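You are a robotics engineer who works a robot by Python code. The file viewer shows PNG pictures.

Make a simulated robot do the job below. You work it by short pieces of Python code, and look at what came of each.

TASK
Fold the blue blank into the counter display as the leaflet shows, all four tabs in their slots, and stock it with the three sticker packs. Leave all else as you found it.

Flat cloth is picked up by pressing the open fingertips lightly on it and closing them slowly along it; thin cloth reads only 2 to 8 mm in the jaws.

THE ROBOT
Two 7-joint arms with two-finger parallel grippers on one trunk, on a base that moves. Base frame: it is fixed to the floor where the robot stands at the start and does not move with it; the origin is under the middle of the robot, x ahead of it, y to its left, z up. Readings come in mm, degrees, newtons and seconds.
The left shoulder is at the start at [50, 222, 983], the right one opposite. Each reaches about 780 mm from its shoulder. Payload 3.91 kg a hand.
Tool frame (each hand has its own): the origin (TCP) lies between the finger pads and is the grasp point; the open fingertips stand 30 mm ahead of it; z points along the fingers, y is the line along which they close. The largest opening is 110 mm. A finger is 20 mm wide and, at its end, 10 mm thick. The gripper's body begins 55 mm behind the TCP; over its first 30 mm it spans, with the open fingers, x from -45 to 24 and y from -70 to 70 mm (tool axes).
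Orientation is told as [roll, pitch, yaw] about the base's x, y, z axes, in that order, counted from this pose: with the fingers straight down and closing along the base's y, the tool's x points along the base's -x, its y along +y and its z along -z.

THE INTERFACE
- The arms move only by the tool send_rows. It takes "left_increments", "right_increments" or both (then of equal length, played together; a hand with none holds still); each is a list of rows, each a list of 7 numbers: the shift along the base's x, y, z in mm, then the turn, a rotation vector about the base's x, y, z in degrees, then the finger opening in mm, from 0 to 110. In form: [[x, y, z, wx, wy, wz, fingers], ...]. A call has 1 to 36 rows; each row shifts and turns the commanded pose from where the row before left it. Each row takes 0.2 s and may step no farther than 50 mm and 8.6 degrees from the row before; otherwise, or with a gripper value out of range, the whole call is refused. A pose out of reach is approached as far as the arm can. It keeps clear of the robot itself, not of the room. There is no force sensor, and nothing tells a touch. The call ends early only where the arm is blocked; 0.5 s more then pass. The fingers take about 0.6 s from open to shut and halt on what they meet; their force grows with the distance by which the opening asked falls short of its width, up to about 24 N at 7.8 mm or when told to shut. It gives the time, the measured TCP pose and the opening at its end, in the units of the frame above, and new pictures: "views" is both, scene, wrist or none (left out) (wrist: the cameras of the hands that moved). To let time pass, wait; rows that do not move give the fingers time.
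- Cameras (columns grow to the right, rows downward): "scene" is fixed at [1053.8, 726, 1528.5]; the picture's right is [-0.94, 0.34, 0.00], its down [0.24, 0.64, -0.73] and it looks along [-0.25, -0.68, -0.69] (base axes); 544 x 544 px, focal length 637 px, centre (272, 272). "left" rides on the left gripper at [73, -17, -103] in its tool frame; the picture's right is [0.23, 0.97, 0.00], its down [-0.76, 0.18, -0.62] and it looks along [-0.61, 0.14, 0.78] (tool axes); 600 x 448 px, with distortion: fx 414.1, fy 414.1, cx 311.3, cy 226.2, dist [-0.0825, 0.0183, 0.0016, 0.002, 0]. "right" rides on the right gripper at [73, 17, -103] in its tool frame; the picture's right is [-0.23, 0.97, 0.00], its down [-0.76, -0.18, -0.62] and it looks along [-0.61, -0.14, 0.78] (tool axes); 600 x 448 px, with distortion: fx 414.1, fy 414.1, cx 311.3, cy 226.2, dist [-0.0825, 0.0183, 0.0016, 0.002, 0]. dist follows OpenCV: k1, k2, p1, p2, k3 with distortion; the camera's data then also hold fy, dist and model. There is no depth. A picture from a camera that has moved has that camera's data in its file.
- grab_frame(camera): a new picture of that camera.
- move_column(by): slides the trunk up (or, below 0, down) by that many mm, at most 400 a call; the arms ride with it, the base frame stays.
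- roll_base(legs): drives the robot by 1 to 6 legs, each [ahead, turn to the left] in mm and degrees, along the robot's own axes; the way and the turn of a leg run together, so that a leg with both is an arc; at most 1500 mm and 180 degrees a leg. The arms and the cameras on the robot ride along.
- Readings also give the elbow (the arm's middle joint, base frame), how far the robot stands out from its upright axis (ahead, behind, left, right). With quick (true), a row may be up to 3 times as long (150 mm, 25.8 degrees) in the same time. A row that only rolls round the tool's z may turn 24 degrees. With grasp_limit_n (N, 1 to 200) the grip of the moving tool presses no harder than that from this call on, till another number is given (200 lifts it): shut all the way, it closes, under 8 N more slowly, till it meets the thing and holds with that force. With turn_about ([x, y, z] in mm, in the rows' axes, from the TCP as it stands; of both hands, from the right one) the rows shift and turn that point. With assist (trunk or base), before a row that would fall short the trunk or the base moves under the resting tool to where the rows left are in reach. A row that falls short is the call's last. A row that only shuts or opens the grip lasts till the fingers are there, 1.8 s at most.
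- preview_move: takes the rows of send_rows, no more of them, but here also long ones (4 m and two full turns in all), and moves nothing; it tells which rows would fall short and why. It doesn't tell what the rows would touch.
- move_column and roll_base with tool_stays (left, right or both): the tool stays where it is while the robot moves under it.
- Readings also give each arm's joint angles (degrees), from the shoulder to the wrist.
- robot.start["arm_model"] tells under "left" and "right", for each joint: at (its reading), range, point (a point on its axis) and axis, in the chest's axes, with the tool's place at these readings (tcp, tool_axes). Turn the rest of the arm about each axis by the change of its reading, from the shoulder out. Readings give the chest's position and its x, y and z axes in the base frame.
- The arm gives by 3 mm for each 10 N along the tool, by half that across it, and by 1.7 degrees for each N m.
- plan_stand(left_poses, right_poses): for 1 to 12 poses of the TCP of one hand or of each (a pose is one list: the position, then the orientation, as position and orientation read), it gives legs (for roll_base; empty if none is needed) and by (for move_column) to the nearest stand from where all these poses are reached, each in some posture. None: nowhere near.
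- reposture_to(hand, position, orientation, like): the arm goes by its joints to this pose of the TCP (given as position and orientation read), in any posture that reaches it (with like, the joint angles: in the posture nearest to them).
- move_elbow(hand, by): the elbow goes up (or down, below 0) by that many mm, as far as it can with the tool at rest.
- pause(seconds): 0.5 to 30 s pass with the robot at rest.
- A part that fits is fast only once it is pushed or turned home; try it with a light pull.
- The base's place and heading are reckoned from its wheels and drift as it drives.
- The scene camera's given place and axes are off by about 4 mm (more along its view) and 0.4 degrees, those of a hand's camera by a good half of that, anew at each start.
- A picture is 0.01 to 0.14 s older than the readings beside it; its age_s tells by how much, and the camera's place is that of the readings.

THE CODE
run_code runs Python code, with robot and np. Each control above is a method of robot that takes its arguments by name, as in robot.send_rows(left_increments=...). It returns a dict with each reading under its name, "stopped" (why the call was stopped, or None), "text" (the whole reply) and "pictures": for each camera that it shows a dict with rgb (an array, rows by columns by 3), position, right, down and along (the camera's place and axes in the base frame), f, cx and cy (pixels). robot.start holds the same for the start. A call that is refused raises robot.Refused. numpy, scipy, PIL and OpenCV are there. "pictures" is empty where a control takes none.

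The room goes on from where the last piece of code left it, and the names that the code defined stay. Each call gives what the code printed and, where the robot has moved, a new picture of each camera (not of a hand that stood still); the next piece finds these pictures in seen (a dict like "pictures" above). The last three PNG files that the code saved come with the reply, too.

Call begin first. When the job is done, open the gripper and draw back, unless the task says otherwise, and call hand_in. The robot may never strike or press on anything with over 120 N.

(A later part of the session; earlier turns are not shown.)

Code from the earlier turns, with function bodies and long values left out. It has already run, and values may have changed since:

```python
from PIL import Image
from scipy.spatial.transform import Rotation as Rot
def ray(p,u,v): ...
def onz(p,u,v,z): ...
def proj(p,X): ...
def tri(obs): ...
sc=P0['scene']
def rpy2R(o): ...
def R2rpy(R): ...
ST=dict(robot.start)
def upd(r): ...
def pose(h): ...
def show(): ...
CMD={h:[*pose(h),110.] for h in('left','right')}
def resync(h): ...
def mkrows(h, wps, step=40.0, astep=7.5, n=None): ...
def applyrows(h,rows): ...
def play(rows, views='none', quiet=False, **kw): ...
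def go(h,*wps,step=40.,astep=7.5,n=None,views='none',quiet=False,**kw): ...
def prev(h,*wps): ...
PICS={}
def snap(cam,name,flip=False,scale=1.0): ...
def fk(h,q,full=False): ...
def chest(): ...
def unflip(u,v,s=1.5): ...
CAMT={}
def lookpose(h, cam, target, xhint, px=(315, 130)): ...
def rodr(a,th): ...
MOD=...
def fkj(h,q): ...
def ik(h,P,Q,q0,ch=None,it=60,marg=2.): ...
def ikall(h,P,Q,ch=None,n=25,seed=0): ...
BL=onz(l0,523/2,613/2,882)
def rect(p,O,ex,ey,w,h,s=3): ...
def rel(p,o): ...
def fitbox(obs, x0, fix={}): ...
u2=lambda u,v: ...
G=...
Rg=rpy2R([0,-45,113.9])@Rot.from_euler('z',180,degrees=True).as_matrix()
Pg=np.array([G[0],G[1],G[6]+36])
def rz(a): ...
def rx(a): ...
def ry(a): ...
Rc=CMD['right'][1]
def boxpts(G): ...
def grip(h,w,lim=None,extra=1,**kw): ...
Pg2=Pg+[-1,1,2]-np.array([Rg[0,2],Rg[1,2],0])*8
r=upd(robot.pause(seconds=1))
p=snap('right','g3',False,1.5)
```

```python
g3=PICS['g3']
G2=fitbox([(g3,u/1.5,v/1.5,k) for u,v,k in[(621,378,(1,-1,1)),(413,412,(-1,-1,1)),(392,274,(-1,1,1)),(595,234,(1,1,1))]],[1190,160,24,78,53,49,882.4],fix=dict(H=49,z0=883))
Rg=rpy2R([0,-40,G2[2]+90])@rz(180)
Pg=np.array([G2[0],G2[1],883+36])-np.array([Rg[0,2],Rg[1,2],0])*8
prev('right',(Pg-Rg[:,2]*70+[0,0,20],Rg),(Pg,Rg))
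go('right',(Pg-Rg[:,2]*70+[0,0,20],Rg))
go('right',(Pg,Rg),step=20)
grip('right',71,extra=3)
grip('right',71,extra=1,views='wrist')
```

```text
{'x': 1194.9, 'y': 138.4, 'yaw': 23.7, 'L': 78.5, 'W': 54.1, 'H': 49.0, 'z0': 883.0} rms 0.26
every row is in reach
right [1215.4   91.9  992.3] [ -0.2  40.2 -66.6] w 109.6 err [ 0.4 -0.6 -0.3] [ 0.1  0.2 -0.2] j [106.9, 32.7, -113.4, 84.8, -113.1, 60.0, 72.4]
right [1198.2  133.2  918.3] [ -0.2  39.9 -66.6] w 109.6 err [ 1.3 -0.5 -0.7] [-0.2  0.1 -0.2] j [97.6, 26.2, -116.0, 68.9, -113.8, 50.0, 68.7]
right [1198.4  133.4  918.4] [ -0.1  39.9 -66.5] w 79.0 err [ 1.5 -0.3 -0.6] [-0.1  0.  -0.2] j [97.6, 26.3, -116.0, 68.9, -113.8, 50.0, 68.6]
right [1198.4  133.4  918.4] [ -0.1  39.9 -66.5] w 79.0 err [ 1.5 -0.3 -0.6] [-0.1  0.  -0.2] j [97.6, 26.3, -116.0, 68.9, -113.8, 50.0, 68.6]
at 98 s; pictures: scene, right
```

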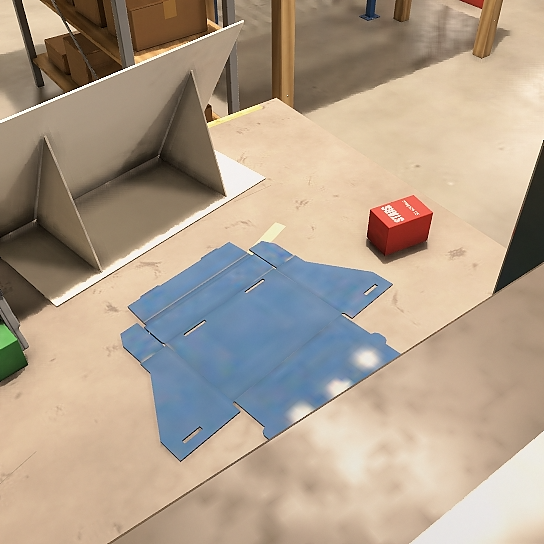

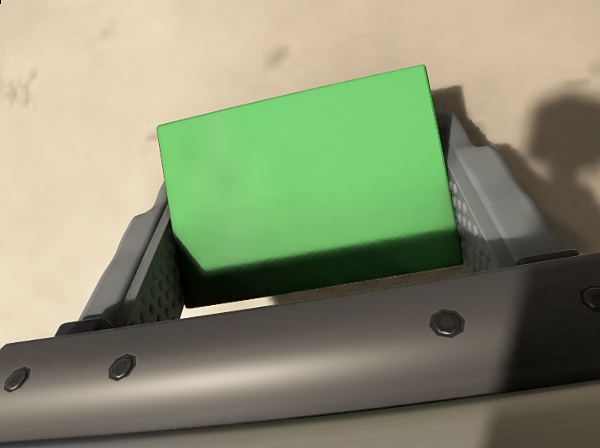

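```python
grip('right',0,extra=2)
a=robot.grab_frame(camera='right')['pictures']['right']['rgb']
go('right',(CMD['right'][0]+[0,0,10],None),step=3)
r=upd(robot.pause(seconds=1.0)); print(ST['right_gripper_width'])
b=robot.grab_frame(camera='right')['pictures']['right']['rgb']
Image.fromarray(np.hstack([a,b])).save('cmp.png')
```

```text
right [1198.3  133.4  918.4] [ -0.1  39.9 -66.5] w 79.0 err [ 1.4 -0.3 -0.6] [-0.1  0.  -0.2] j [97.6, 26.3, -116.0, 68.9, -113.8, 50.0, 68.6]
right [1198.2  132.8  927. ] [ -0.1  39.9 -66.5] w 79.0 err [ 1.3 -0.9 -2. ] [-0.1  0.  -0.2] j [98.5, 26.5, -115.5, 69.1, -113.0, 50.8, 67.7]
79.0
at 101 s; pictures: scene, right, cmp.png
```

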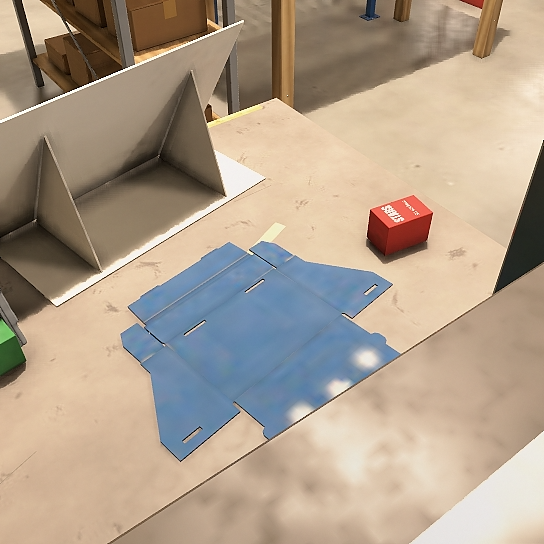

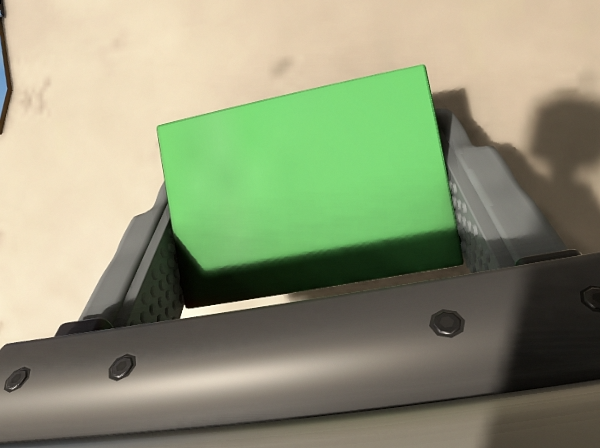

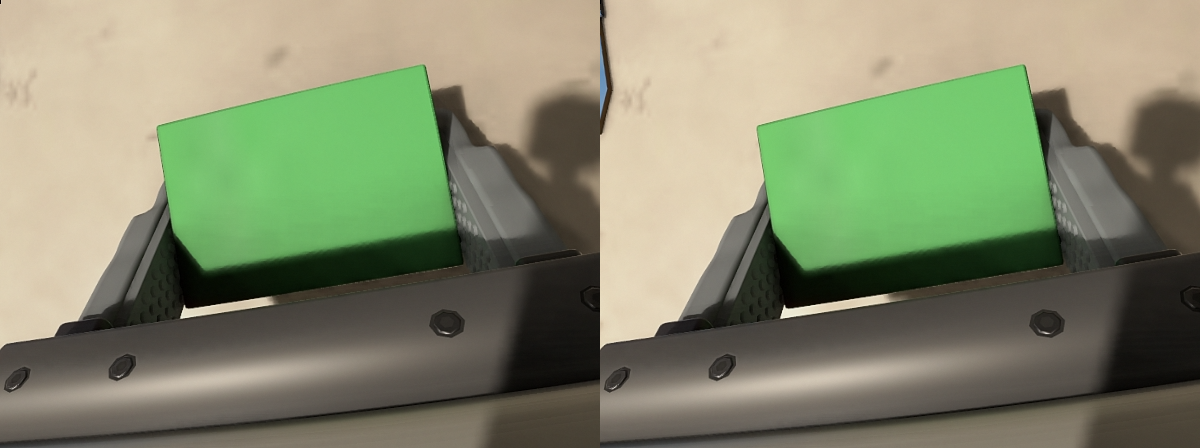

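```python
r=go('right',(CMD['right'][0]+[0,0,25],None),step=8)
if ST['right_gripper_width']>75:
    go('right',(CMD['right'][0]+[40,-50,15],None),step=12)
if ST['right_gripper_width']>75:
    go('right',([1450,20,1050],None),step=25)
b=robot.grab_frame(camera='right')['pictures']['right']['rgb']
Image.fromarray(np.hstack([a,b])).save('cmp.png')
```

```text
right [1198.   133.9  954.5] [ -0.2  39.9 -66.5] w 79.0 err [1.1 0.2 0.5] [-0.2  0.1 -0.1] j [100.9, 27.1, -114.2, 69.9, -110.9, 53.2, 65.7]
right [1238.    85.1  966.4] [  0.   40.  -66.5] w 79.0 err [ 1.1  1.4 -2.6] [-0.   0.  -0.2] j [106.8, 36.7, -116.3, 91.0, -116.8, 58.4, 76.5]
right [1452.3   21.9 1049.4] [ -0.1  40.  -66.5] w 79.0 err [ 2.3  1.9 -0.6] [-0.   0.1 -0.2] j [126.7, 83.0, -113.0, 127.7, -111.2, 74.8, 56.9]
at 106 s; pictures: scene, right, cmp.png
```

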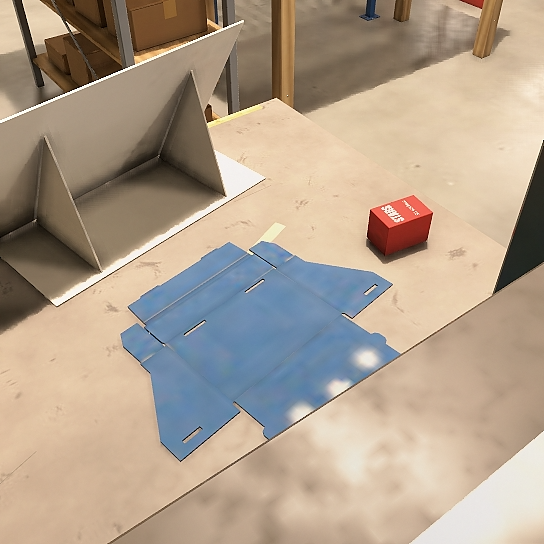

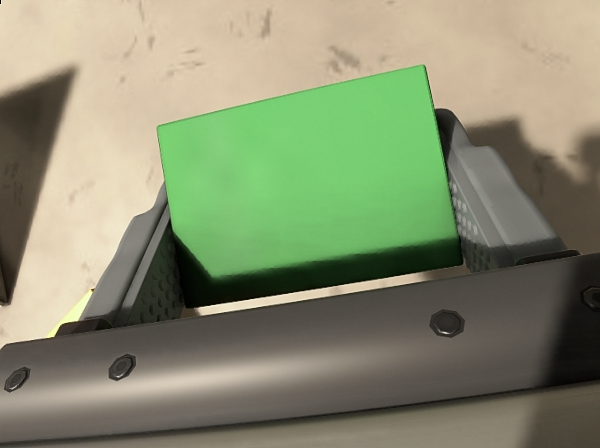

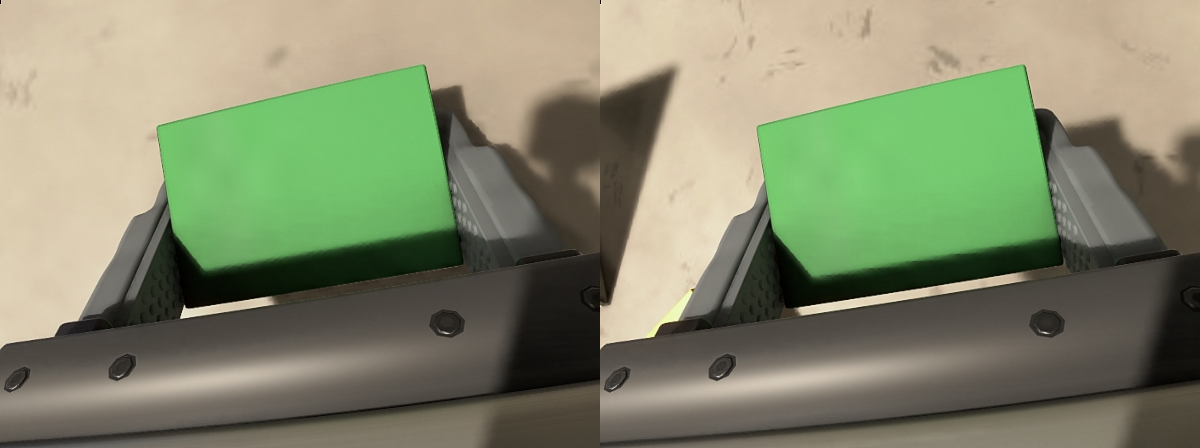

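```python
go('right',([1520,20,1120],None),step=25)
prev('left',([1345,-150,1070],[0,10,135]))
go('left',([1345,-150,1070],[0,10,135]))
snap('left','y3',True,2)
show()
```

```text
right [1521.1   20.9 1117.9] [ -0.2  39.9 -66.5] w 79.0 err [ 1.1  0.9 -2.1] [-0.2  0.1 -0.1] j [134.3, 91.9, -102.4, 123.5, -99.8, 87.1, 40.1]
every row is in reach
left [1344.9 -151.7 1066.9] [  0.2  10.2 135.2] w 110.2 err [-0.1 -1.7 -3.1] [-0.3 -0.   0.2] j [112.1, -16.8, -91.2, 61.1, 122.5, -93.7, 90.5]
left [1344.9, -151.7, 1066.9] [0.2, 10.2, 135.2] w 110.2 j [112.1, -16.8, -91.2, 61.1, 122.5, -93.7, 90.5] el [1130.4, -345.2, 1226.8]
right [1520.7, 20.9, 1117.8] [-0.1, 40.0, -66.5] w 79.0 j [134.3, 91.7, -102.3, 123.3, -99.7, 87.2, 40.1] el [1800.2, -197.8, 1126.2]
t 110.4 base [1401.2, -534.7, 123.5] chest [1401.8, -536.1, 1122.5] stop None
at 110 s; pictures: scene, right, left, y3.png
```

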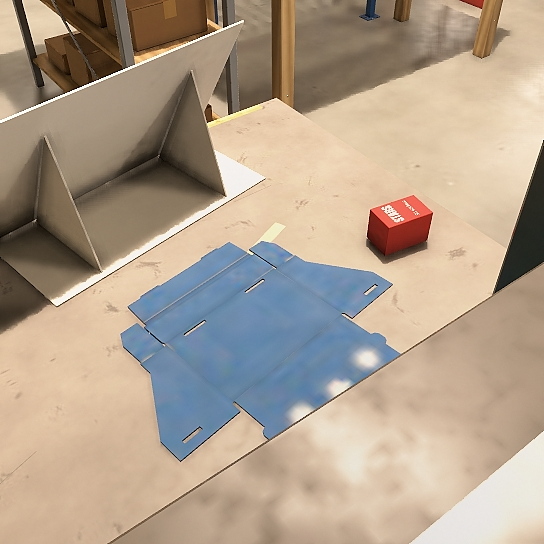

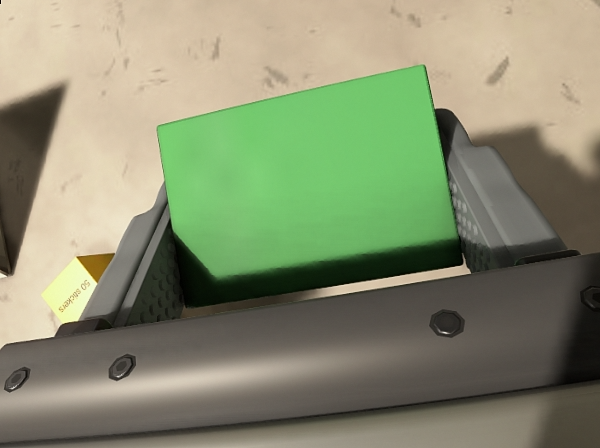

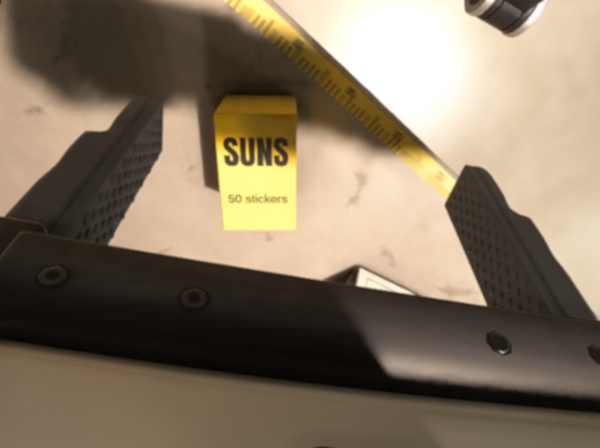

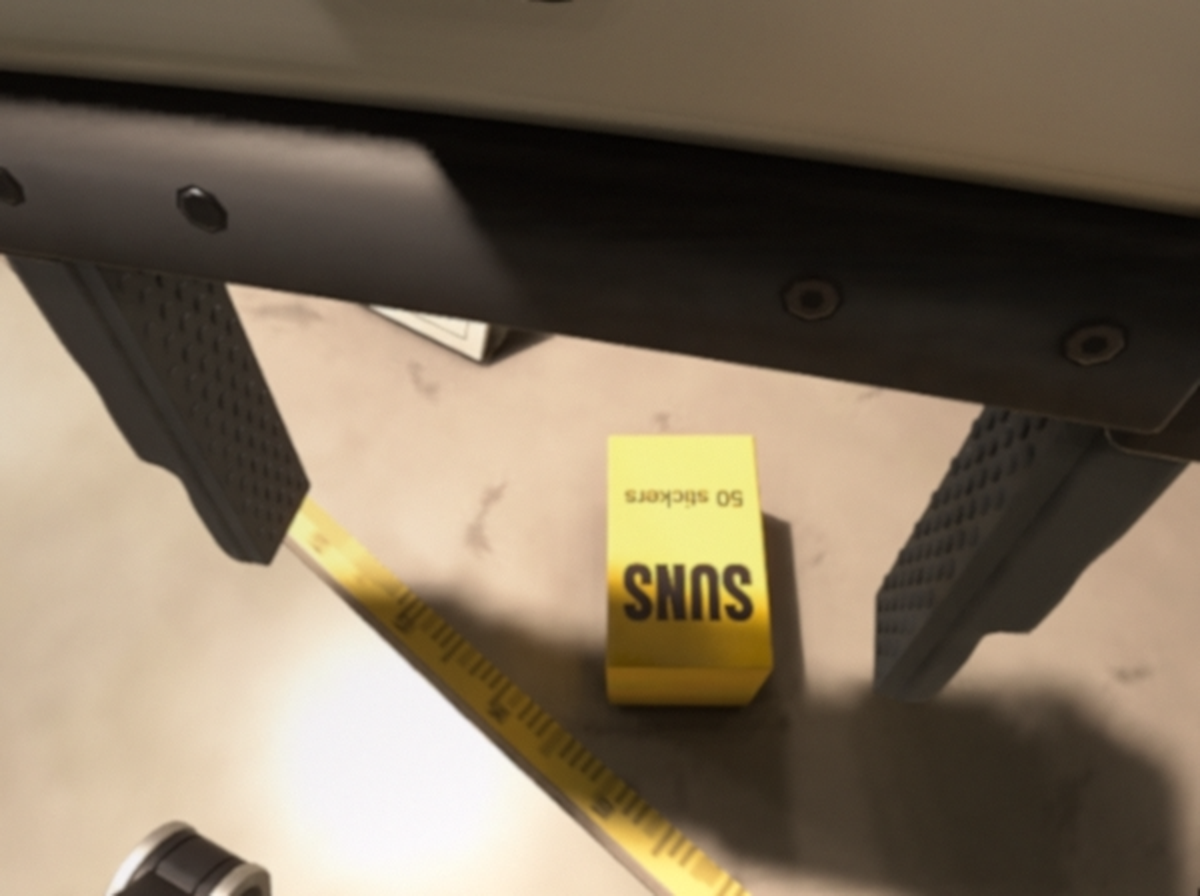

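```python
y3=PICS['y3']
Y=fitbox([(y3,*u2(u,v),k) for u,v,k in[(609,436,(1,1,1)),(752,436,(1,-1,1)),(773,668,(-1,-1,1)),(607,667,(-1,1,1)),(609,703,(-1,1,0)),(751,706,(-1,-1,0))]],[1330,-105,147,79,49,54,883],fix=dict(z0=883))
Rg=rpy2R([0,0,Y[2]]);Pg=np.array([Y[0],Y[1],883+42])
prev('left',(Pg+[0,0,80],Rg),(Pg,Rg))
go('left',(Pg+[0,0,80],Rg,90))
p=snap('left','y4',False,1.5);print(proj(p,boxpts(Y)))
```

```text
{'x': 1325.8, 'y': -106.0, 'yaw': 146.9, 'L': 78.1, 'W': 48.8, 'H': 52.7, 'z0': 883.0} rms 0.58
every row is in reach
left [1324.8 -105.1 1005. ] [  0.2   0.4 146.9] w 89.8 err [-1.   0.9 -0. ] [-0.4 -0.2 -0. ] j [108.8, -20.9, -101.0, 56.2, 115.0, -85.7, 97.5]
[[244.5 174.7]
 [272.9   2.8]
 [394.8  33.2]
 [341.6 193.4]
 [255.8 128.2]
 [280.8 -16.1]
 [377.    8.3]
 [336.1 144.9]]
at 112 s; pictures: scene, left, y4.png
```

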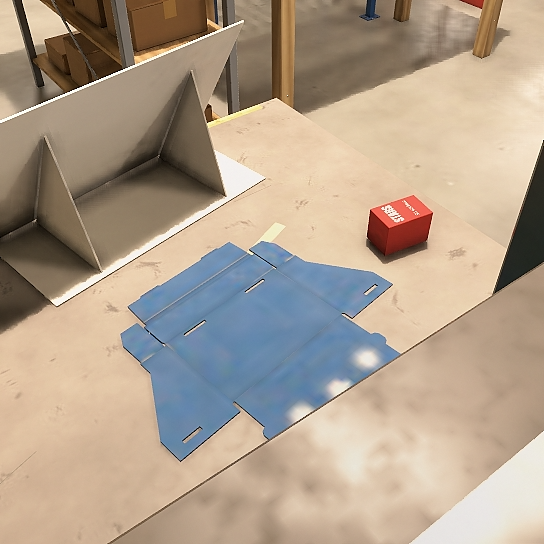

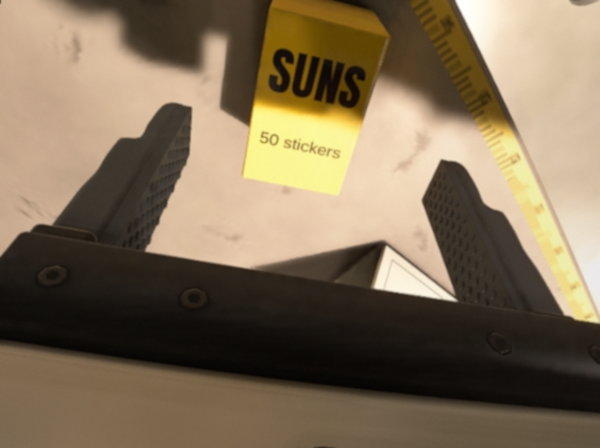

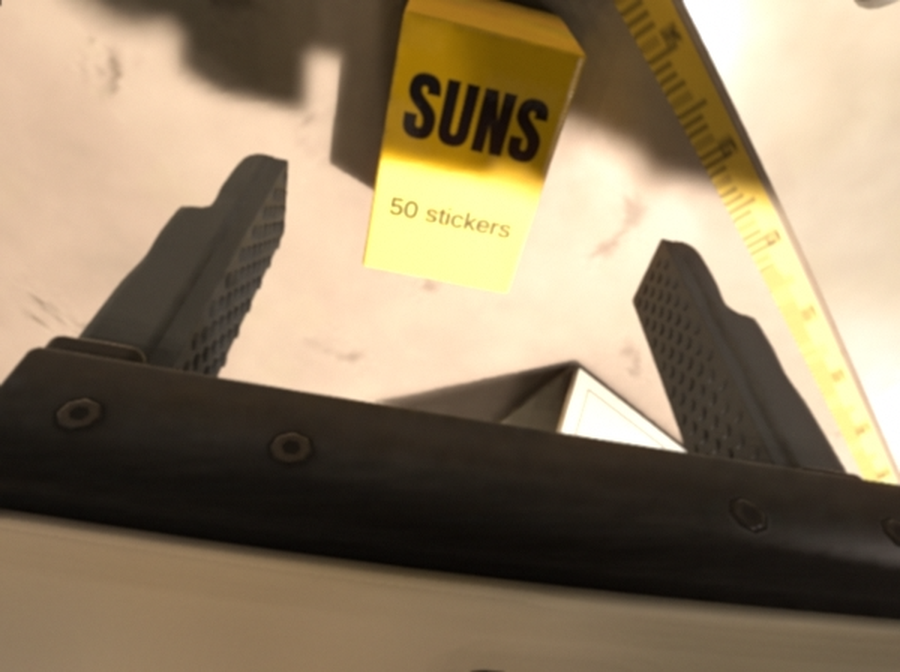

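```python
go('left',(Pg,Rg),step=20)
grip('left',0,extra=2)
go('left',(Pg+[0,0,10],None),step=4)
go('left',(Pg+[0,0,40],None),step=10)
if ST['left_gripper_width']>44:
    go('left',(Pg+[-20,-60,150],None),step=20)
show()
```

```text
left [1323.4 -103.9  923.2] [  0.2   0.4 146.9] w 89.8 err [-2.4  2.1 -1.8] [-0.4 -0.2 -0. ] j [101.2, -21.6, -108.0, 57.9, 111.5, -77.5, 98.6]
left [1324.6 -104.3  923.1] [  0.4   0.2 146.8] w 48.9 err [-1.2  1.7 -1.9] [-0.4  0.1 -0.1] j [101.3, -21.8, -108.0, 57.9, 111.3, -77.6, 98.8]
left [1324.7 -106.1  935. ] [  0.4   0.1 146.9] w 48.4 err [-1.1 -0.1  0. ] [-0.4  0.1 -0. ] j [102.4, -21.6, -106.9, 58.2, 111.6, -78.8, 98.9]
left [1324.7 -106.3  963.5] [  0.4   0.1 146.9] w 48.4 err [-1.1 -0.3 -1.5] [-0.4  0.1 -0. ] j [105.2, -21.0, -104.0, 58.1, 112.6, -81.8, 98.8]
left [1303.8 -165.8 1074.7] [  0.4   0.1 146.8] w 48.4 err [-2.   0.2 -0.3] [-0.4  0.1 -0.1] j [117.9, -8.3, -94.1, 75.5, 118.8, -89.7, 105.8]
left [1303.8, -165.8, 1074.7] [0.4, 0.1, 146.8] w 48.4 j [117.9, -8.3, -94.1, 75.5, 118.8, -89.7, 105.8] el [1097.1, -368.7, 1258.5]
right [1521.1, 21.2, 1117.4] [-0.2, 39.9, -66.5] w 79.0 j [134.3, 91.8, -102.3, 123.4, -99.7, 87.2, 40.1] el [1801.6, -196.1, 1126.4]
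t 118.4 base [1401.3, -534.7, 123.5] chest [1401.4, -535.0, 1123.5] stop None
at 118 s; pictures: scene, left
```

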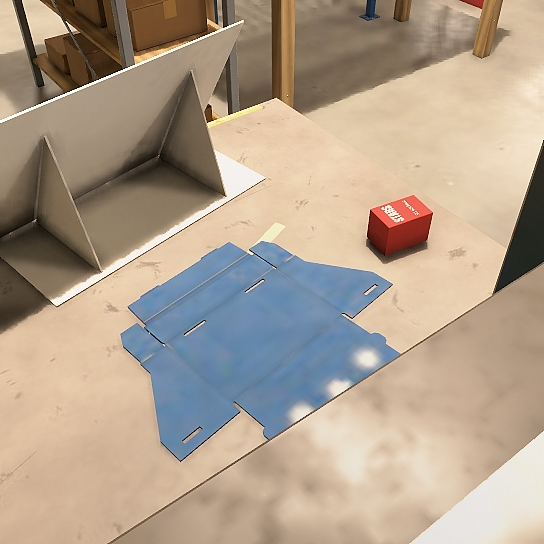

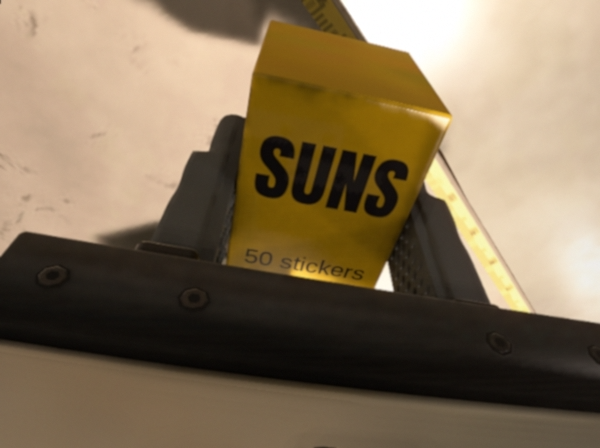

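```python
r=upd(robot.move_column(by=110))
for h in CMD: resync(h)
go('left',rel([380,180,1290],[0,0,20]),step=25)
Pr,_=rel([400,-220,1270],[0,0,0])
go('right',(Pr,None),step=25)
show()
im=rect(sc,np.array([650,450,884.]),np.array([1,0,0.]),np.array([0,-1,0.]),500,520,2)
Image.fromarray(im).save('r.png')
```

```text
left [1042.8 -317.8 1290.6] [ -0.3   0.2 143.7] w 48.4 err [ 1.3 -0.6  0.6] [ 0.1 -0.3  0.2] j [130.0, 42.0, -94.2, 98.0, 123.6, -107.2, 80.2]
right [1364.9  -77.4 1271.1] [ -0.2  39.9 -66.6] w 79.0 err [0.9 2.3 1.1] [-0.   0.  -0.1] j [139.5, 57.2, -102.5, 127.1, -90.4, 89.5, 77.3]
left [1042.9, -317.6, 1291.0] [-0.3, 0.1, 143.7] w 48.4 j [130.0, 41.8, -94.2, 97.8, 123.6, -107.4, 80.2] el [935.3, -569.0, 1380.8]
right [1364.9, -77.4, 1271.1] [-0.2, 39.9, -66.6] w 79.0 j [139.5, 57.2, -102.5, 127.1, -90.4, 89.5, 77.3] el [1691.5, -143.3, 1362.2]
t 125.3 base [1401.2, -534.7, 123.5] chest [1401.2, -537.0, 1232.1] stop None
at 125 s; pictures: scene, right, left, r.png
```

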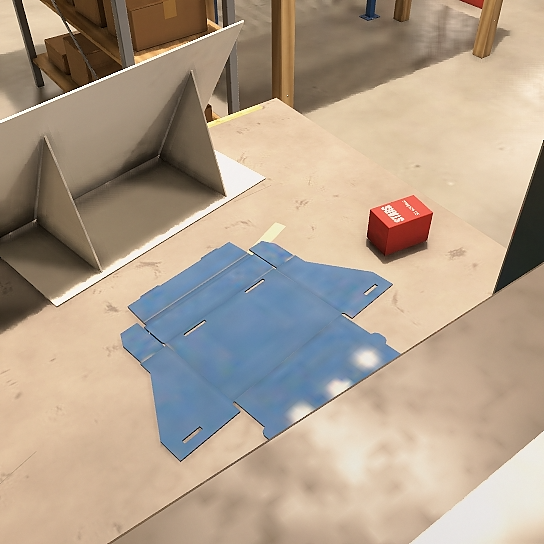

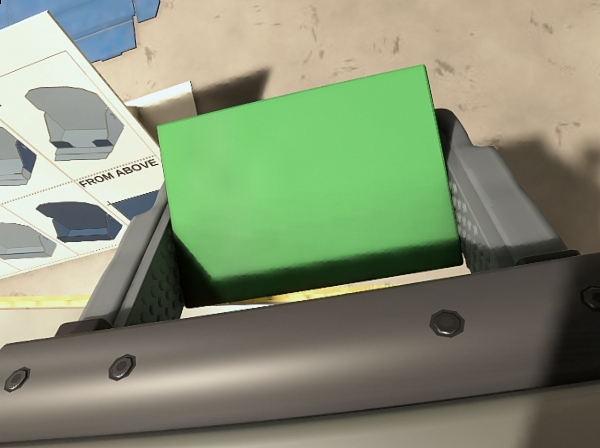

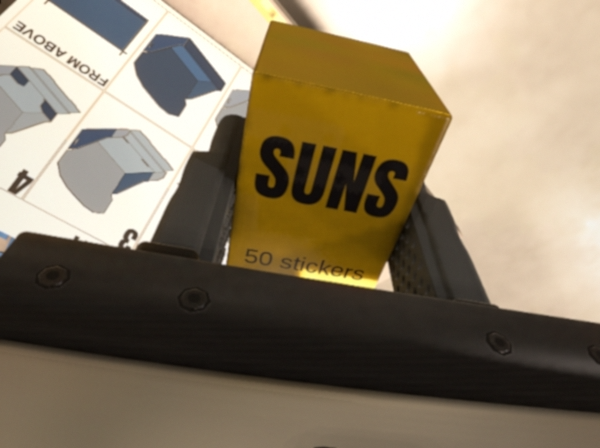

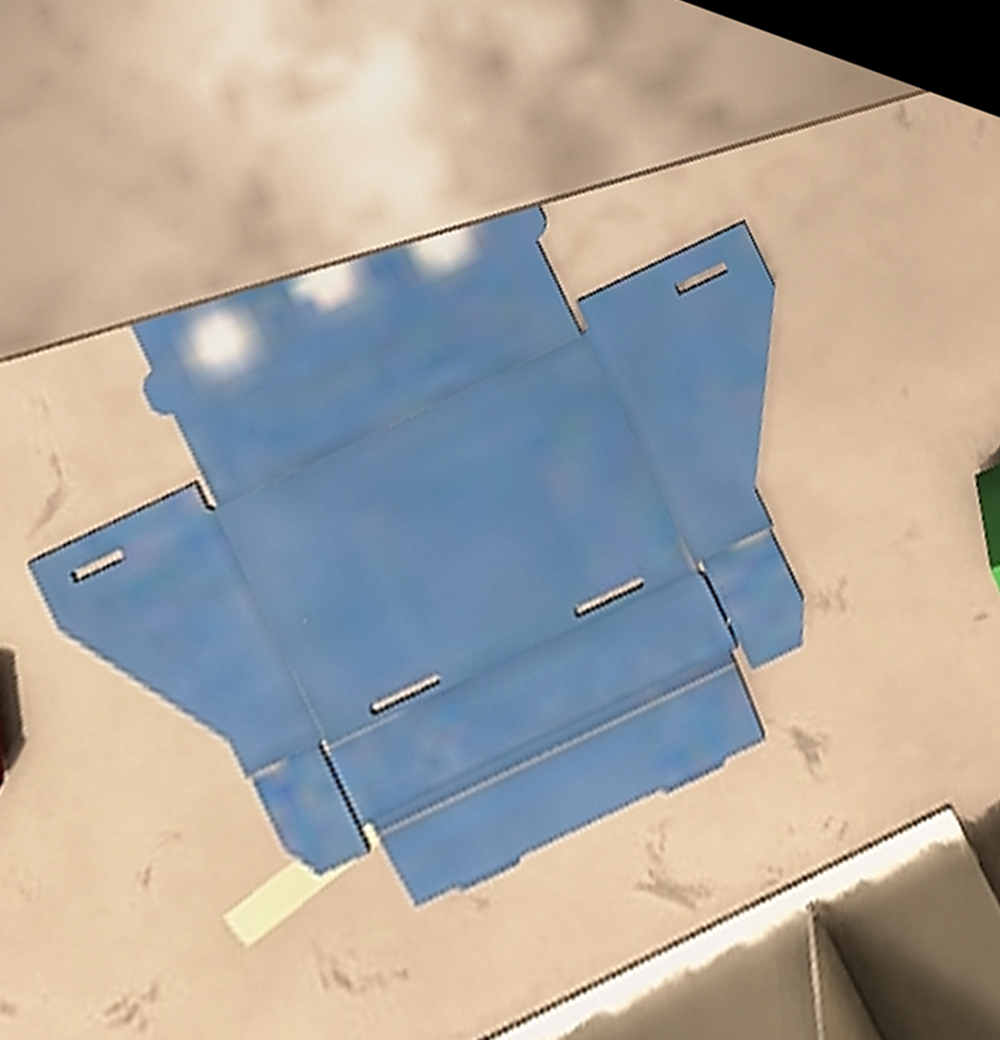

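```python
r=upd(robot.roll_base(legs=[[-60,0],[0,73],[1150,0],[0,-90]])); show()
for h in CMD: resync(h)
TA=np.array([437.,222.,0]);TH=16.6
def toT(p): return rz(-TH)@(np.array(p,float)-TA)
def frT(p): return rz(TH)@np.array(p,float)+TA
print(toT([*ST['robot x, y, heading'][:2],0]))
```

```text
left [65.2, -604.0, 1290.9] [-0.2, 0.1, 127.8] w 48.4 j [129.9, 41.9, -94.1, 97.9, 123.5, -107.4, 80.3] el [-108.0, -814.6, 1383.8]
right [439.6, -459.3, 1270.8] [0.1, 39.9, -82.3] w 79.0 j [140.6, 57.0, -104.0, 127.1, -90.1, 88.8, 77.3] el [738.1, -609.2, 1366.7]
t 138.6 base [351.9, -905.6, 108.2] chest [351.5, -910.3, 1233.9] stop None
[ -403.7 -1056.3     0. ]
at 139 s; pictures: scene, right, left
```

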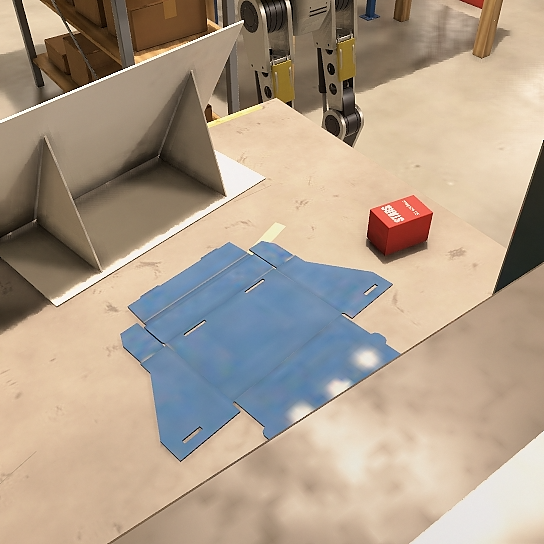

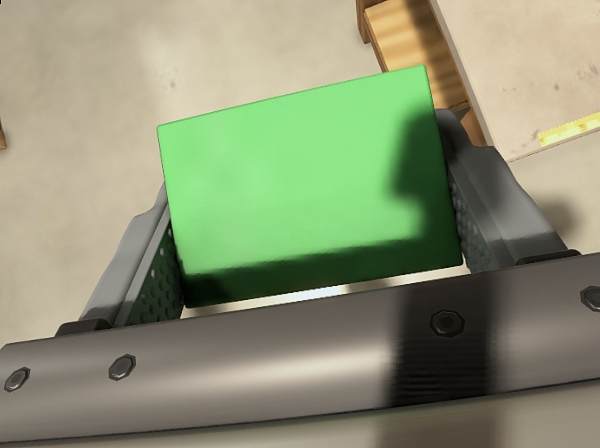

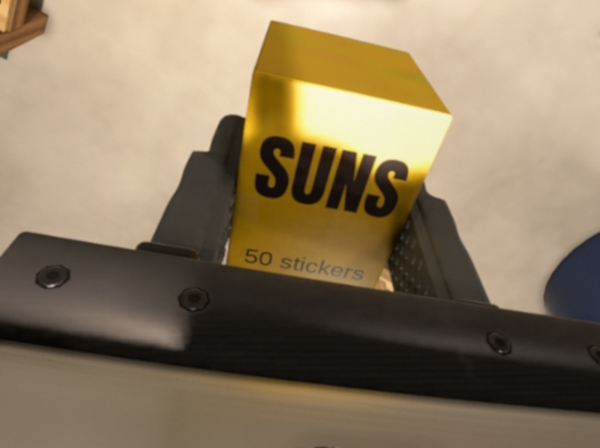

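```python
print('corner B',toT(onz(seen['right'],508,162,883)),'scene',toT(onz(sc,555/2,197/2,883)),'edge',toT(onz(seen['right'],430,0,883)),toT(onz(sc,1010/2,492/2,883)))
for z in(0,450,700,900): print(z,toT(onz(seen['left'],545,295,z)))
```

```text
corner B [   1.7 -643.1  883. ] scene [   3.1 -653.9  883. ] edge [ -15.1 -420.6  883. ] [  3.  -72.5 883. ]
0 [-2395.6  -139.2     0. ]
450 [-1800.   -335.7   450. ]
700 [-1469.1  -444.8   700. ]
900 [-1204.4  -532.2   900. ]
at 139 s; pictures: none, as the robot has not moved
```

```python
r=upd(robot.roll_base(legs=[[660,0],[0,-91.6]])); show()
for h in CMD: resync(h)
print(toT([*ST['robot x, y, heading'][:2],0]))
```

```text
left [468.9, -16.1, 1290.3] [-0.3, 0.2, 36.2] w 48.4 j [129.8, 41.9, -94.0, 97.9, 123.4, -107.4, 80.3] el [262.5, 161.0, 1381.4]
right [602.7, -394.0, 1270.4] [0.0, 39.8, -173.9] w 79.0 j [140.5, 57.0, -103.9, 127.0, -90.2, 88.8, 77.2] el [442.6, -689.7, 1367.8]
t 146.1 base [154.8, -292.6, 16.3] chest [153.0, -293.3, 1232.8] stop None
[-417.5 -412.5    0. ]
at 146 s; pictures: scene, right, left
```

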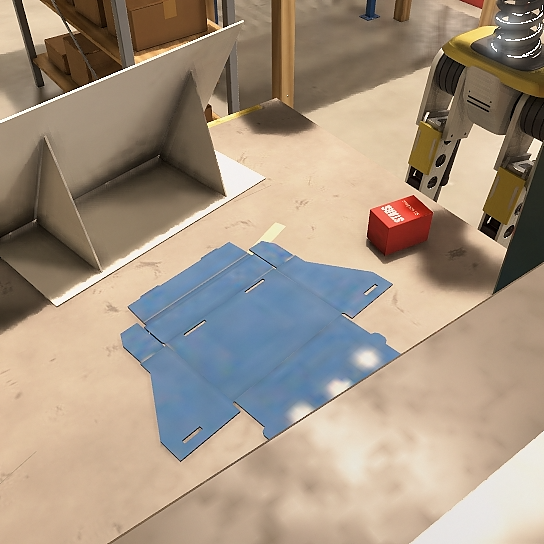

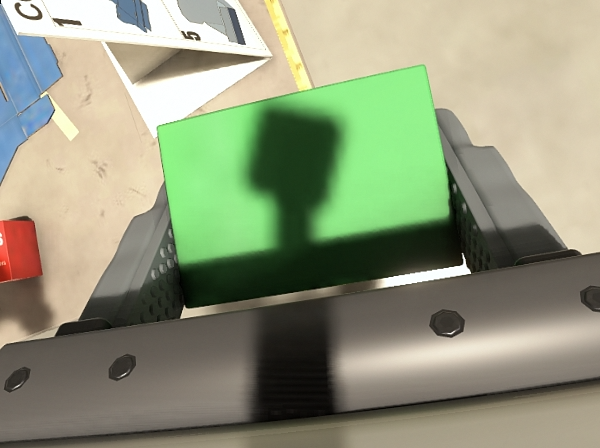

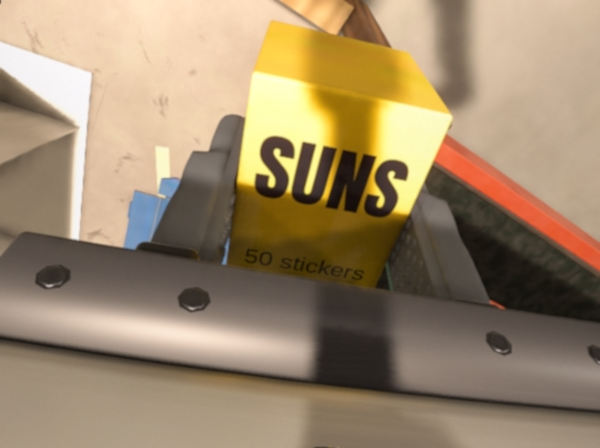

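```python
print(toT(onz(seen['left'],92,72,885)),toT(onz(sc,532/2,357/2,885)))
print(toT(onz(seen['right'],272,57,885)),toT(BL), toT(onz(seen['right'],72,141,883)),toT(onz(sc,572/2,452/2,883)))
Rt=rpy2R([-0.1,39.9,-66.5]);Rp=rz(23.7)
offg=Rt.T@(np.array([1194.9,138.4,883+24.5])-np.array([1198.4,133.4,918.4]))
Rn=rz(TH+90)@rx(-90)@Rp.T@Rt
Cn=frT([55,-590,883+26.7]);Pn=Cn-Rn@offg
print(Pn,R2rpy(Rn),Pn+Rn@CAMT['right'][0])
for s in ikall('right',Pn,Rn,n=12)[:4]: print(s)
```

```text
[ 182.9 -423.6  885. ] [ 193.6 -435.5  885. ]
[ 223.7 -612.6  885. ] [ 227.7 -618.1  882. ] [ 237.  -303.8  883. ] [ 244.  -313.2  883. ]
[ 647.5 -329.7  915.7] [  0.2 -50.1  16.4] [ 521.  -346.9  925.2]
at 146 s; pictures: none, as the robot has not moved
```

```python
def pk1(a,p,q):
    p=p-a*(a@p);q=q-a*(a@q);return np.arctan2(a@np.cross(p,q),p@q)
def dec3(a1,a2,a3,R):
    # R=rot(a1,t1)rot(a2,t2)rot(a3,t3)
    q=R@a3;p=a3;c=a1@a2
    al=(c*(a2@p)-a1@q)/(c*c-1);be=(c*(a1@q)-a2@p)/(c*c-1);x=np.cross(a1,a2)
    g2=(1-al*al-be*be-2*al*be*c)/(x@x)
    if g2<0: return []
    out=[]
    for s in(1,-1):
        z=al*a1+be*a2+s*np.sqrt(g2)*x
        t2=pk1(a2,p,z);t1=pk1(a1,z,q)
        M=(rodr(a1,t1)@rodr(a2,t2)).T@R;w=np.cross(a3,a2);t3=pk1(a3,w,M@w)
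        out.append(np.degrees([t1,t2,t3]))
    return out
def wrap(x): return (x+180)%360-180
def aik(h,P,Q,ch=None,ns=36):
    m=MOD[h];c,C=ch if ch else chest();ax=m['ax'];S=m['pt'][1];W0=m['pt'][5];E0=m['pt'][3]
    Rr=C.T@Q@m['Q'].T;W=C.T@(np.array(P)-c)+Rr@(W0-m['tcp']);d=np.linalg.norm(W-S)
    qs=np.arange(2,144.1,0.5)
    if 'dtab' not in m: m['dtab']=np.array([np.linalg.norm(E0+rodr(ax[3],np.radians(q-m['at'][3]))@(W0-E0)-S) for q in qs])
    t=m['dtab'];i0=t.argmax()
    if d>t.max() or d<t[-1]: return []
    q4=np.interp(-d,-t[i0:],qs[i0:]);R4=rodr(ax[3],np.radians(q4-m['at'][3]));w=(E0+R4@(W0-E0)-S)/d;n=(W-S)/d
    x=np.cross(w,n);Ra=rodr(x/np.linalg.norm(x),np.arctan2(np.linalg.norm(x),w@n));out=[]
    for sw in np.arange(ns)*2*np.pi/ns:
        Rs=rodr(n,sw)@Ra
        for a in dec3(ax[0],ax[1],ax[2],Rs):
            qa=wrap(a+m['at'][:3])
            if (qa<m['rg'][:3,0]).any() or (qa>m['rg'][:3,1]).any(): continue
            for b in dec3(ax[4],ax[5],ax[6],(Rs@R4).T@Rr):
                q=np.r_[qa,q4,wrap(b+m['at'][4:])];mg=min((q-m['rg'][:,0]).min(),(m['rg'][:,1]-q).min())
                if mg>0: out.append((q,round(float(mg)),c+C@(S+Rs@(E0-S))))
    return sorted(out,key=lambda o:-o[1])
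def chz(z): c,C=chest();return (np.array([c[0],c[1],z]),C)
print(aik('right',*pose('right'))[:2],ST['right_joint angles'])
for z in(1233,1150,1050):
    s=aik('right',Pn,Rn,chz(z));print(z,len(s),s[:3])
```

```text
[(array([ -18.5,  129.3,   51.5,  126.8,   96.5,  -74.5, -103.7]), 17, array([ 397.4, -683. , 1419.3])), (array([-18.5, 129.3,  51.5, 126.8, -83.5,  74.5,  76.3]), 17, array([ 397.4, -683. , 1419.3]))] [140.5, 57.0, -103.9, 127.0, -90.2, 88.8, 77.2]
1233 16 [(array([  77.9,   45.3, -118.3,  118. ,    6.9,  -66.7,  106.9]), 26, array([ 525.5, -623.5, 1177.2])), (array([  66.4,   48.4, -104.6,  118. ,    5.6,  -67.7,   97.5]), 26, array([ 506.7, -640. , 1143.5])), (array([ 53.6,  49.4, -89.6, 118. ,   4.1, -68.4,  88.2]), 26, array([ 484.4, -650. , 1109.4]))]
1150 22 [(array([  88.2,   50. , -113.5,  127.4,   20.1,  -70.7,   98.9]), 17, array([ 520.7, -642.6, 1135.6])), (array([ 74.6,  52.4, -98.2, 127.4,  18.7, -73.7,  89.8]), 17, array([ 507.8, -654.3, 1095. ])), (array([ 60.1,  52.4, -82. , 127.4,  16.8, -76.5,  80.9]), 17, array([ 491.5, -659.1, 1054.2]))]
1050 33 [(array([ 94.5,  53.9, -97.8, 132.3,  39. , -77.6,  86.1]), 12, array([ 510.6, -659. , 1062.4])), (array([  94.5,   53.9,  -97.8,  132.3, -141. ,   77.6,  -93.9]), 12, array([ 510.6, -659. , 1062.4])), (array([ 79.2,  53.9, -81.1, 132.3,  36.5, -83.3,  78.7]), 12, array([ 508.4, -659.4, 1017.2]))]
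at 146 s; pictures: none, as the robot has not moved
```

```python
TA=TA+rz(TH)@np.array([-5,9,0])   # drift correction
Rn=rz(TH+90+35)@rx(-90)@Rp.T@Rt
Cn=frT([65,-585,883+26.7]);Pn=Cn-Rn@offg
Rc=CMD['right'][1]
path=[(frT([20,-600,1150]),Rc@rz(-80)),(frT([30,-600,1080]),Rc@rz(-160)),(Pn+[0,0,80],Rn),(Pn,Rn)]
prev('right',*path)
print([s for s in aik('right',Pn,Rn) if s[0][5]>0][:3])
```

```text
every row is in reach
[(array([   2.1,    8.8,   -0.8,  112. , -145.4,   69.9,  150.1]), 19, array([ 305.7, -527.7,  939.7])), (array([  38.4,   57.1,  -67. ,  112. , -146.5,   33.2, -148.5]), 18, array([ 441.9, -690.6, 1099.2])), (array([   2.7,   17. ,   -6.7,  112. , -142.9,   64.9,  157.5]), 15, array([ 318.9, -564.8,  948.8]))]
at 146 s; pictures: scene
```

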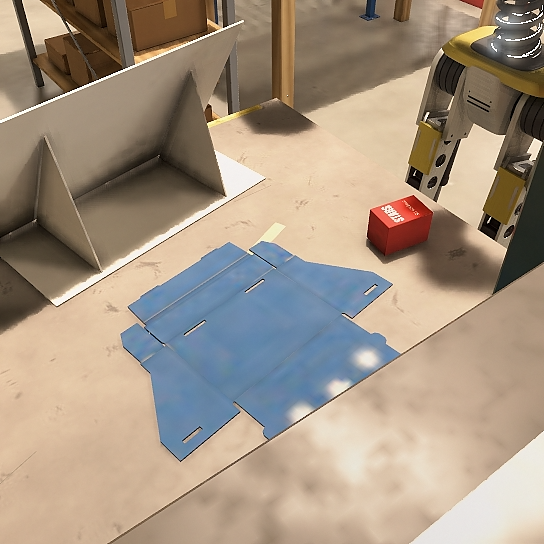

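```python
go('right',*path[:3],step=25)
go('right',(Pn+[0,0,25],Rn),step=15); show()
```

```text
right [ 653.2 -321.5  996. ] [  0.3 -50.3  51.2] w 79.0 err [ 1.9 -0.8  0.3] [ 0.2 -0.1 -0.1] j [93.1, 61.3, -118.4, 120.8, -148.9, 28.0, -119.3]
right [ 651.2 -322.2  939.2] [  0.3 -50.3  51. ] w 79.0 err [-0.1 -1.5 -1.5] [ 0.2 -0.1 -0.3] j [74.6, 60.0, -106.9, 115.4, -158.2, 27.2, -119.1]
left [468.9, -15.7, 1289.6] [-0.3, 0.1, 36.2] w 48.4 j [129.9, 41.8, -94.0, 97.6, 123.5, -107.5, 80.2] el [262.5, 161.0, 1381.4]
right [651.2, -322.2, 939.2] [0.3, -50.3, 51.0] w 79.0 j [74.6, 60.0, -106.9, 115.4, -158.2, 27.2, -119.1] el [486.6, -688.6, 1181.5]
t 154.0 base [154.8, -292.7, 16.2] chest [153.7, -294.2, 1231.6] stop None
at 154 s; pictures: scene, right
```

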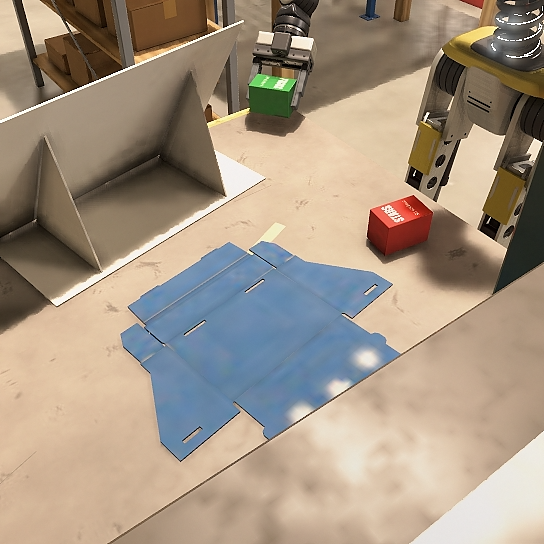

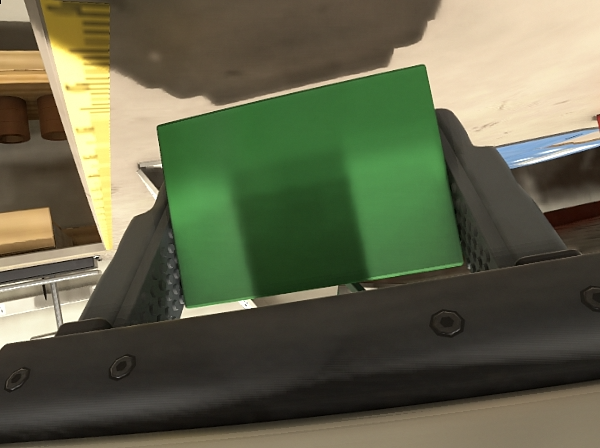

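```python
go('right',(Pn+[0,0,8],Rn),step=8)
go('right',(Pn+[0,0,0.5],Rn),step=3)
grip('right',105,extra=2)
go('right',(Pn-Rn[:,2]*50+[0,0,50],Rn),step=20)
go('right',(frT([-40,-680,1130]),[0,-20,TH+10]))
Pl=frT([60,-480,883+41]);Rl=rpy2R([0,0,TH])
prev('left',(frT([0,-300,1150]),Rl),(Pl+[0,0,80],Rl),(Pl,Rl))
print(aik('left',Pl,Rl)[:3])
```

```text
right [ 651.  -321.9  922.5] [  0.4 -50.4  51. ] w 79.0 err [-0.3 -1.2 -1.2] [ 0.3 -0.1 -0.2] j [67.4, 59.4, -101.4, 113.2, -159.7, 26.8, -121.2]
right [ 652.2 -321.7  914.8] [  0.4 -50.3  51. ] w 79.0 err [ 0.9 -1.  -1.4] [ 0.2 -0.  -0.2] j [61.6, 59.2, -95.6, 112.1, -158.4, 27.2, -125.4]
right [ 652.2 -321.5  914.9] [  0.4 -50.4  51. ] w 104.7 err [ 0.9 -0.8 -1.3] [ 0.3 -0.1 -0.2] j [61.6, 59.1, -95.6, 112.1, -158.4, 27.2, -125.4]
right [ 626.  -353.4  996.9] [  0.4 -50.3  51. ] w 104.7 err [-1.5 -2.7 -0.9] [ 0.2 -0.  -0.2] j [72.9, 72.0, -96.8, 127.4, -143.0, 32.1, -134.5]
right [ 586.7 -435.3 1129. ] [ -0.1 -19.9  26.9] w 104.7 err [ 1.1 -1.4 -1. ] [-0.1  0.   0.3] j [99.3, 73.5, -82.6, 131.5, -92.0, 87.1, -132.3]
every row is in reach
[(array([ 73.4,  -1.2, -88.6,  63.2,  74.4, -84.1,  65.3]), 22, array([ 421.1,  -11.5, 1149. ])), (array([  73.4,   -1.2,  -88.6,   63.2, -105.6,   84.1, -114.7]), 22, array([ 421.1,  -11.5, 1149. ])), (array([ 78.6,  -1.5, -97.1,  63.2,  82.7, -78.9,  66.4]), 22, array([ 426.9,  -11.1, 1172. ]))]
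at 160 s; pictures: scene, right
```

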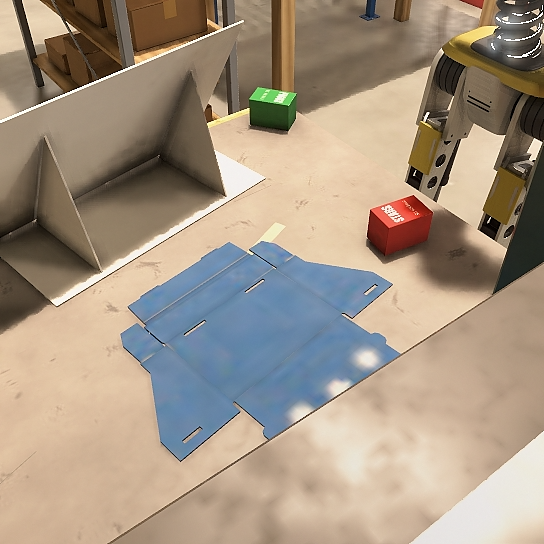

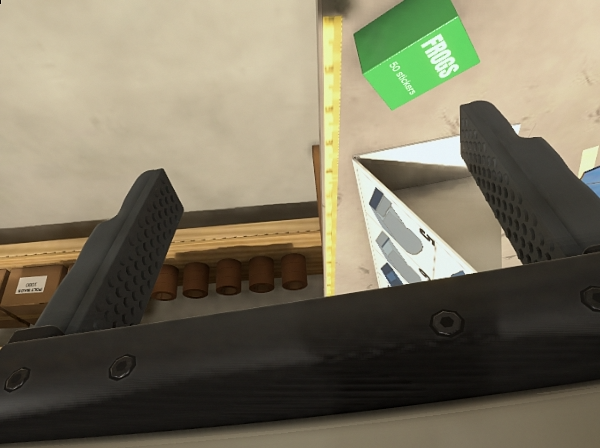

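```python
go('right',(frT([-60,-740,1150]),None))
Pl=frT([60,-475,923.1]);Rl=rpy2R([0.2,0.1,TH])
go('left',(frT([0,-300,1150]),Rl),(Pl+[0,0,80],Rl),step=25)
go('left',(Pl+[0,0,8],Rl),step=15)
go('left',(Pl+[0,0,0.5],Rl),step=3)
grip('left',72,extra=2)
go('left',(Pl+[0,0,80],Rl),step=20)
go('left',(frT([90,-170,1080]),[0,10,TH],110))
snap('left','r0',True,2);show()
```

```text
right [ 585.4 -495.9 1148.3] [  0.1 -20.1  26.8] w 104.7 err [ 1.9  1.2 -1.7] [ 0.1 -0.   0.2] j [100.4, 85.5, -79.1, 130.6, -86.9, 89.2, -145.0]
left [ 623.  -209.5 1001.2] [ 0.2  0.3 16.6] w 48.4 err [ 0.2 -0.6 -1.9] [-0.1  0.2 -0. ] j [94.5, -0.3, -105.3, 68.5, 100.2, -77.7, 67.5]
left [ 624.  -207.7  932.1] [ 0.2  0.2 16.6] w 48.4 err [1.2 1.2 1. ] [-0.   0.1  0. ] j [87.6, -2.5, -110.6, 64.1, 97.1, -70.7, 66.1]
left [ 623.4 -207.6  922.4] [ 0.2  0.2 16.7] w 48.4 err [ 0.6  1.3 -1.2] [-0.   0.1  0.1] j [86.7, -2.8, -110.8, 63.6, 96.5, -70.2, 66.2]
left [ 623.4 -207.6  922.3] [ 0.2  0.2 16.6] w 71.6 err [ 0.6  1.3 -1.3] [-0.   0.1  0. ] j [86.7, -2.8, -110.8, 63.6, 96.5, -70.2, 66.2]
left [ 621.7 -208.2 1003. ] [ 0.2  0.2 16.6] w 71.6 err [-1.1  0.7 -0.1] [-0.   0.1  0. ] j [94.2, -0.1, -104.8, 68.6, 99.6, -77.9, 67.5]
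left [ 562.2   90.2 1079. ] [-0.3  9.9 16.5] w 109.9 err [-2.3 -1.8 -1. ] [-0.3 -0.2 -0. ] j [102.1, 40.6, -103.7, 76.3, 106.1, -94.7, 34.6]
left [562.2, 90.2, 1079.0] [-0.3, 9.9, 16.5] w 109.9 j [102.1, 40.6, -103.7, 76.3, 106.1, -94.7, 34.6] el [316.7, 169.0, 1278.4]
right [585.1, -496.4, 1148.3] [-0.1, -19.9, 26.8] w 104.7 j [100.1, 85.6, -79.2, 130.8, -87.2, 88.9, -144.9] el [385.4, -765.0, 1245.9]
t 171.9 base [154.8, -292.7, 16.2] chest [154.5, -292.4, 1235.3] stop None
at 172 s; pictures: scene, right, left, r0.png
```

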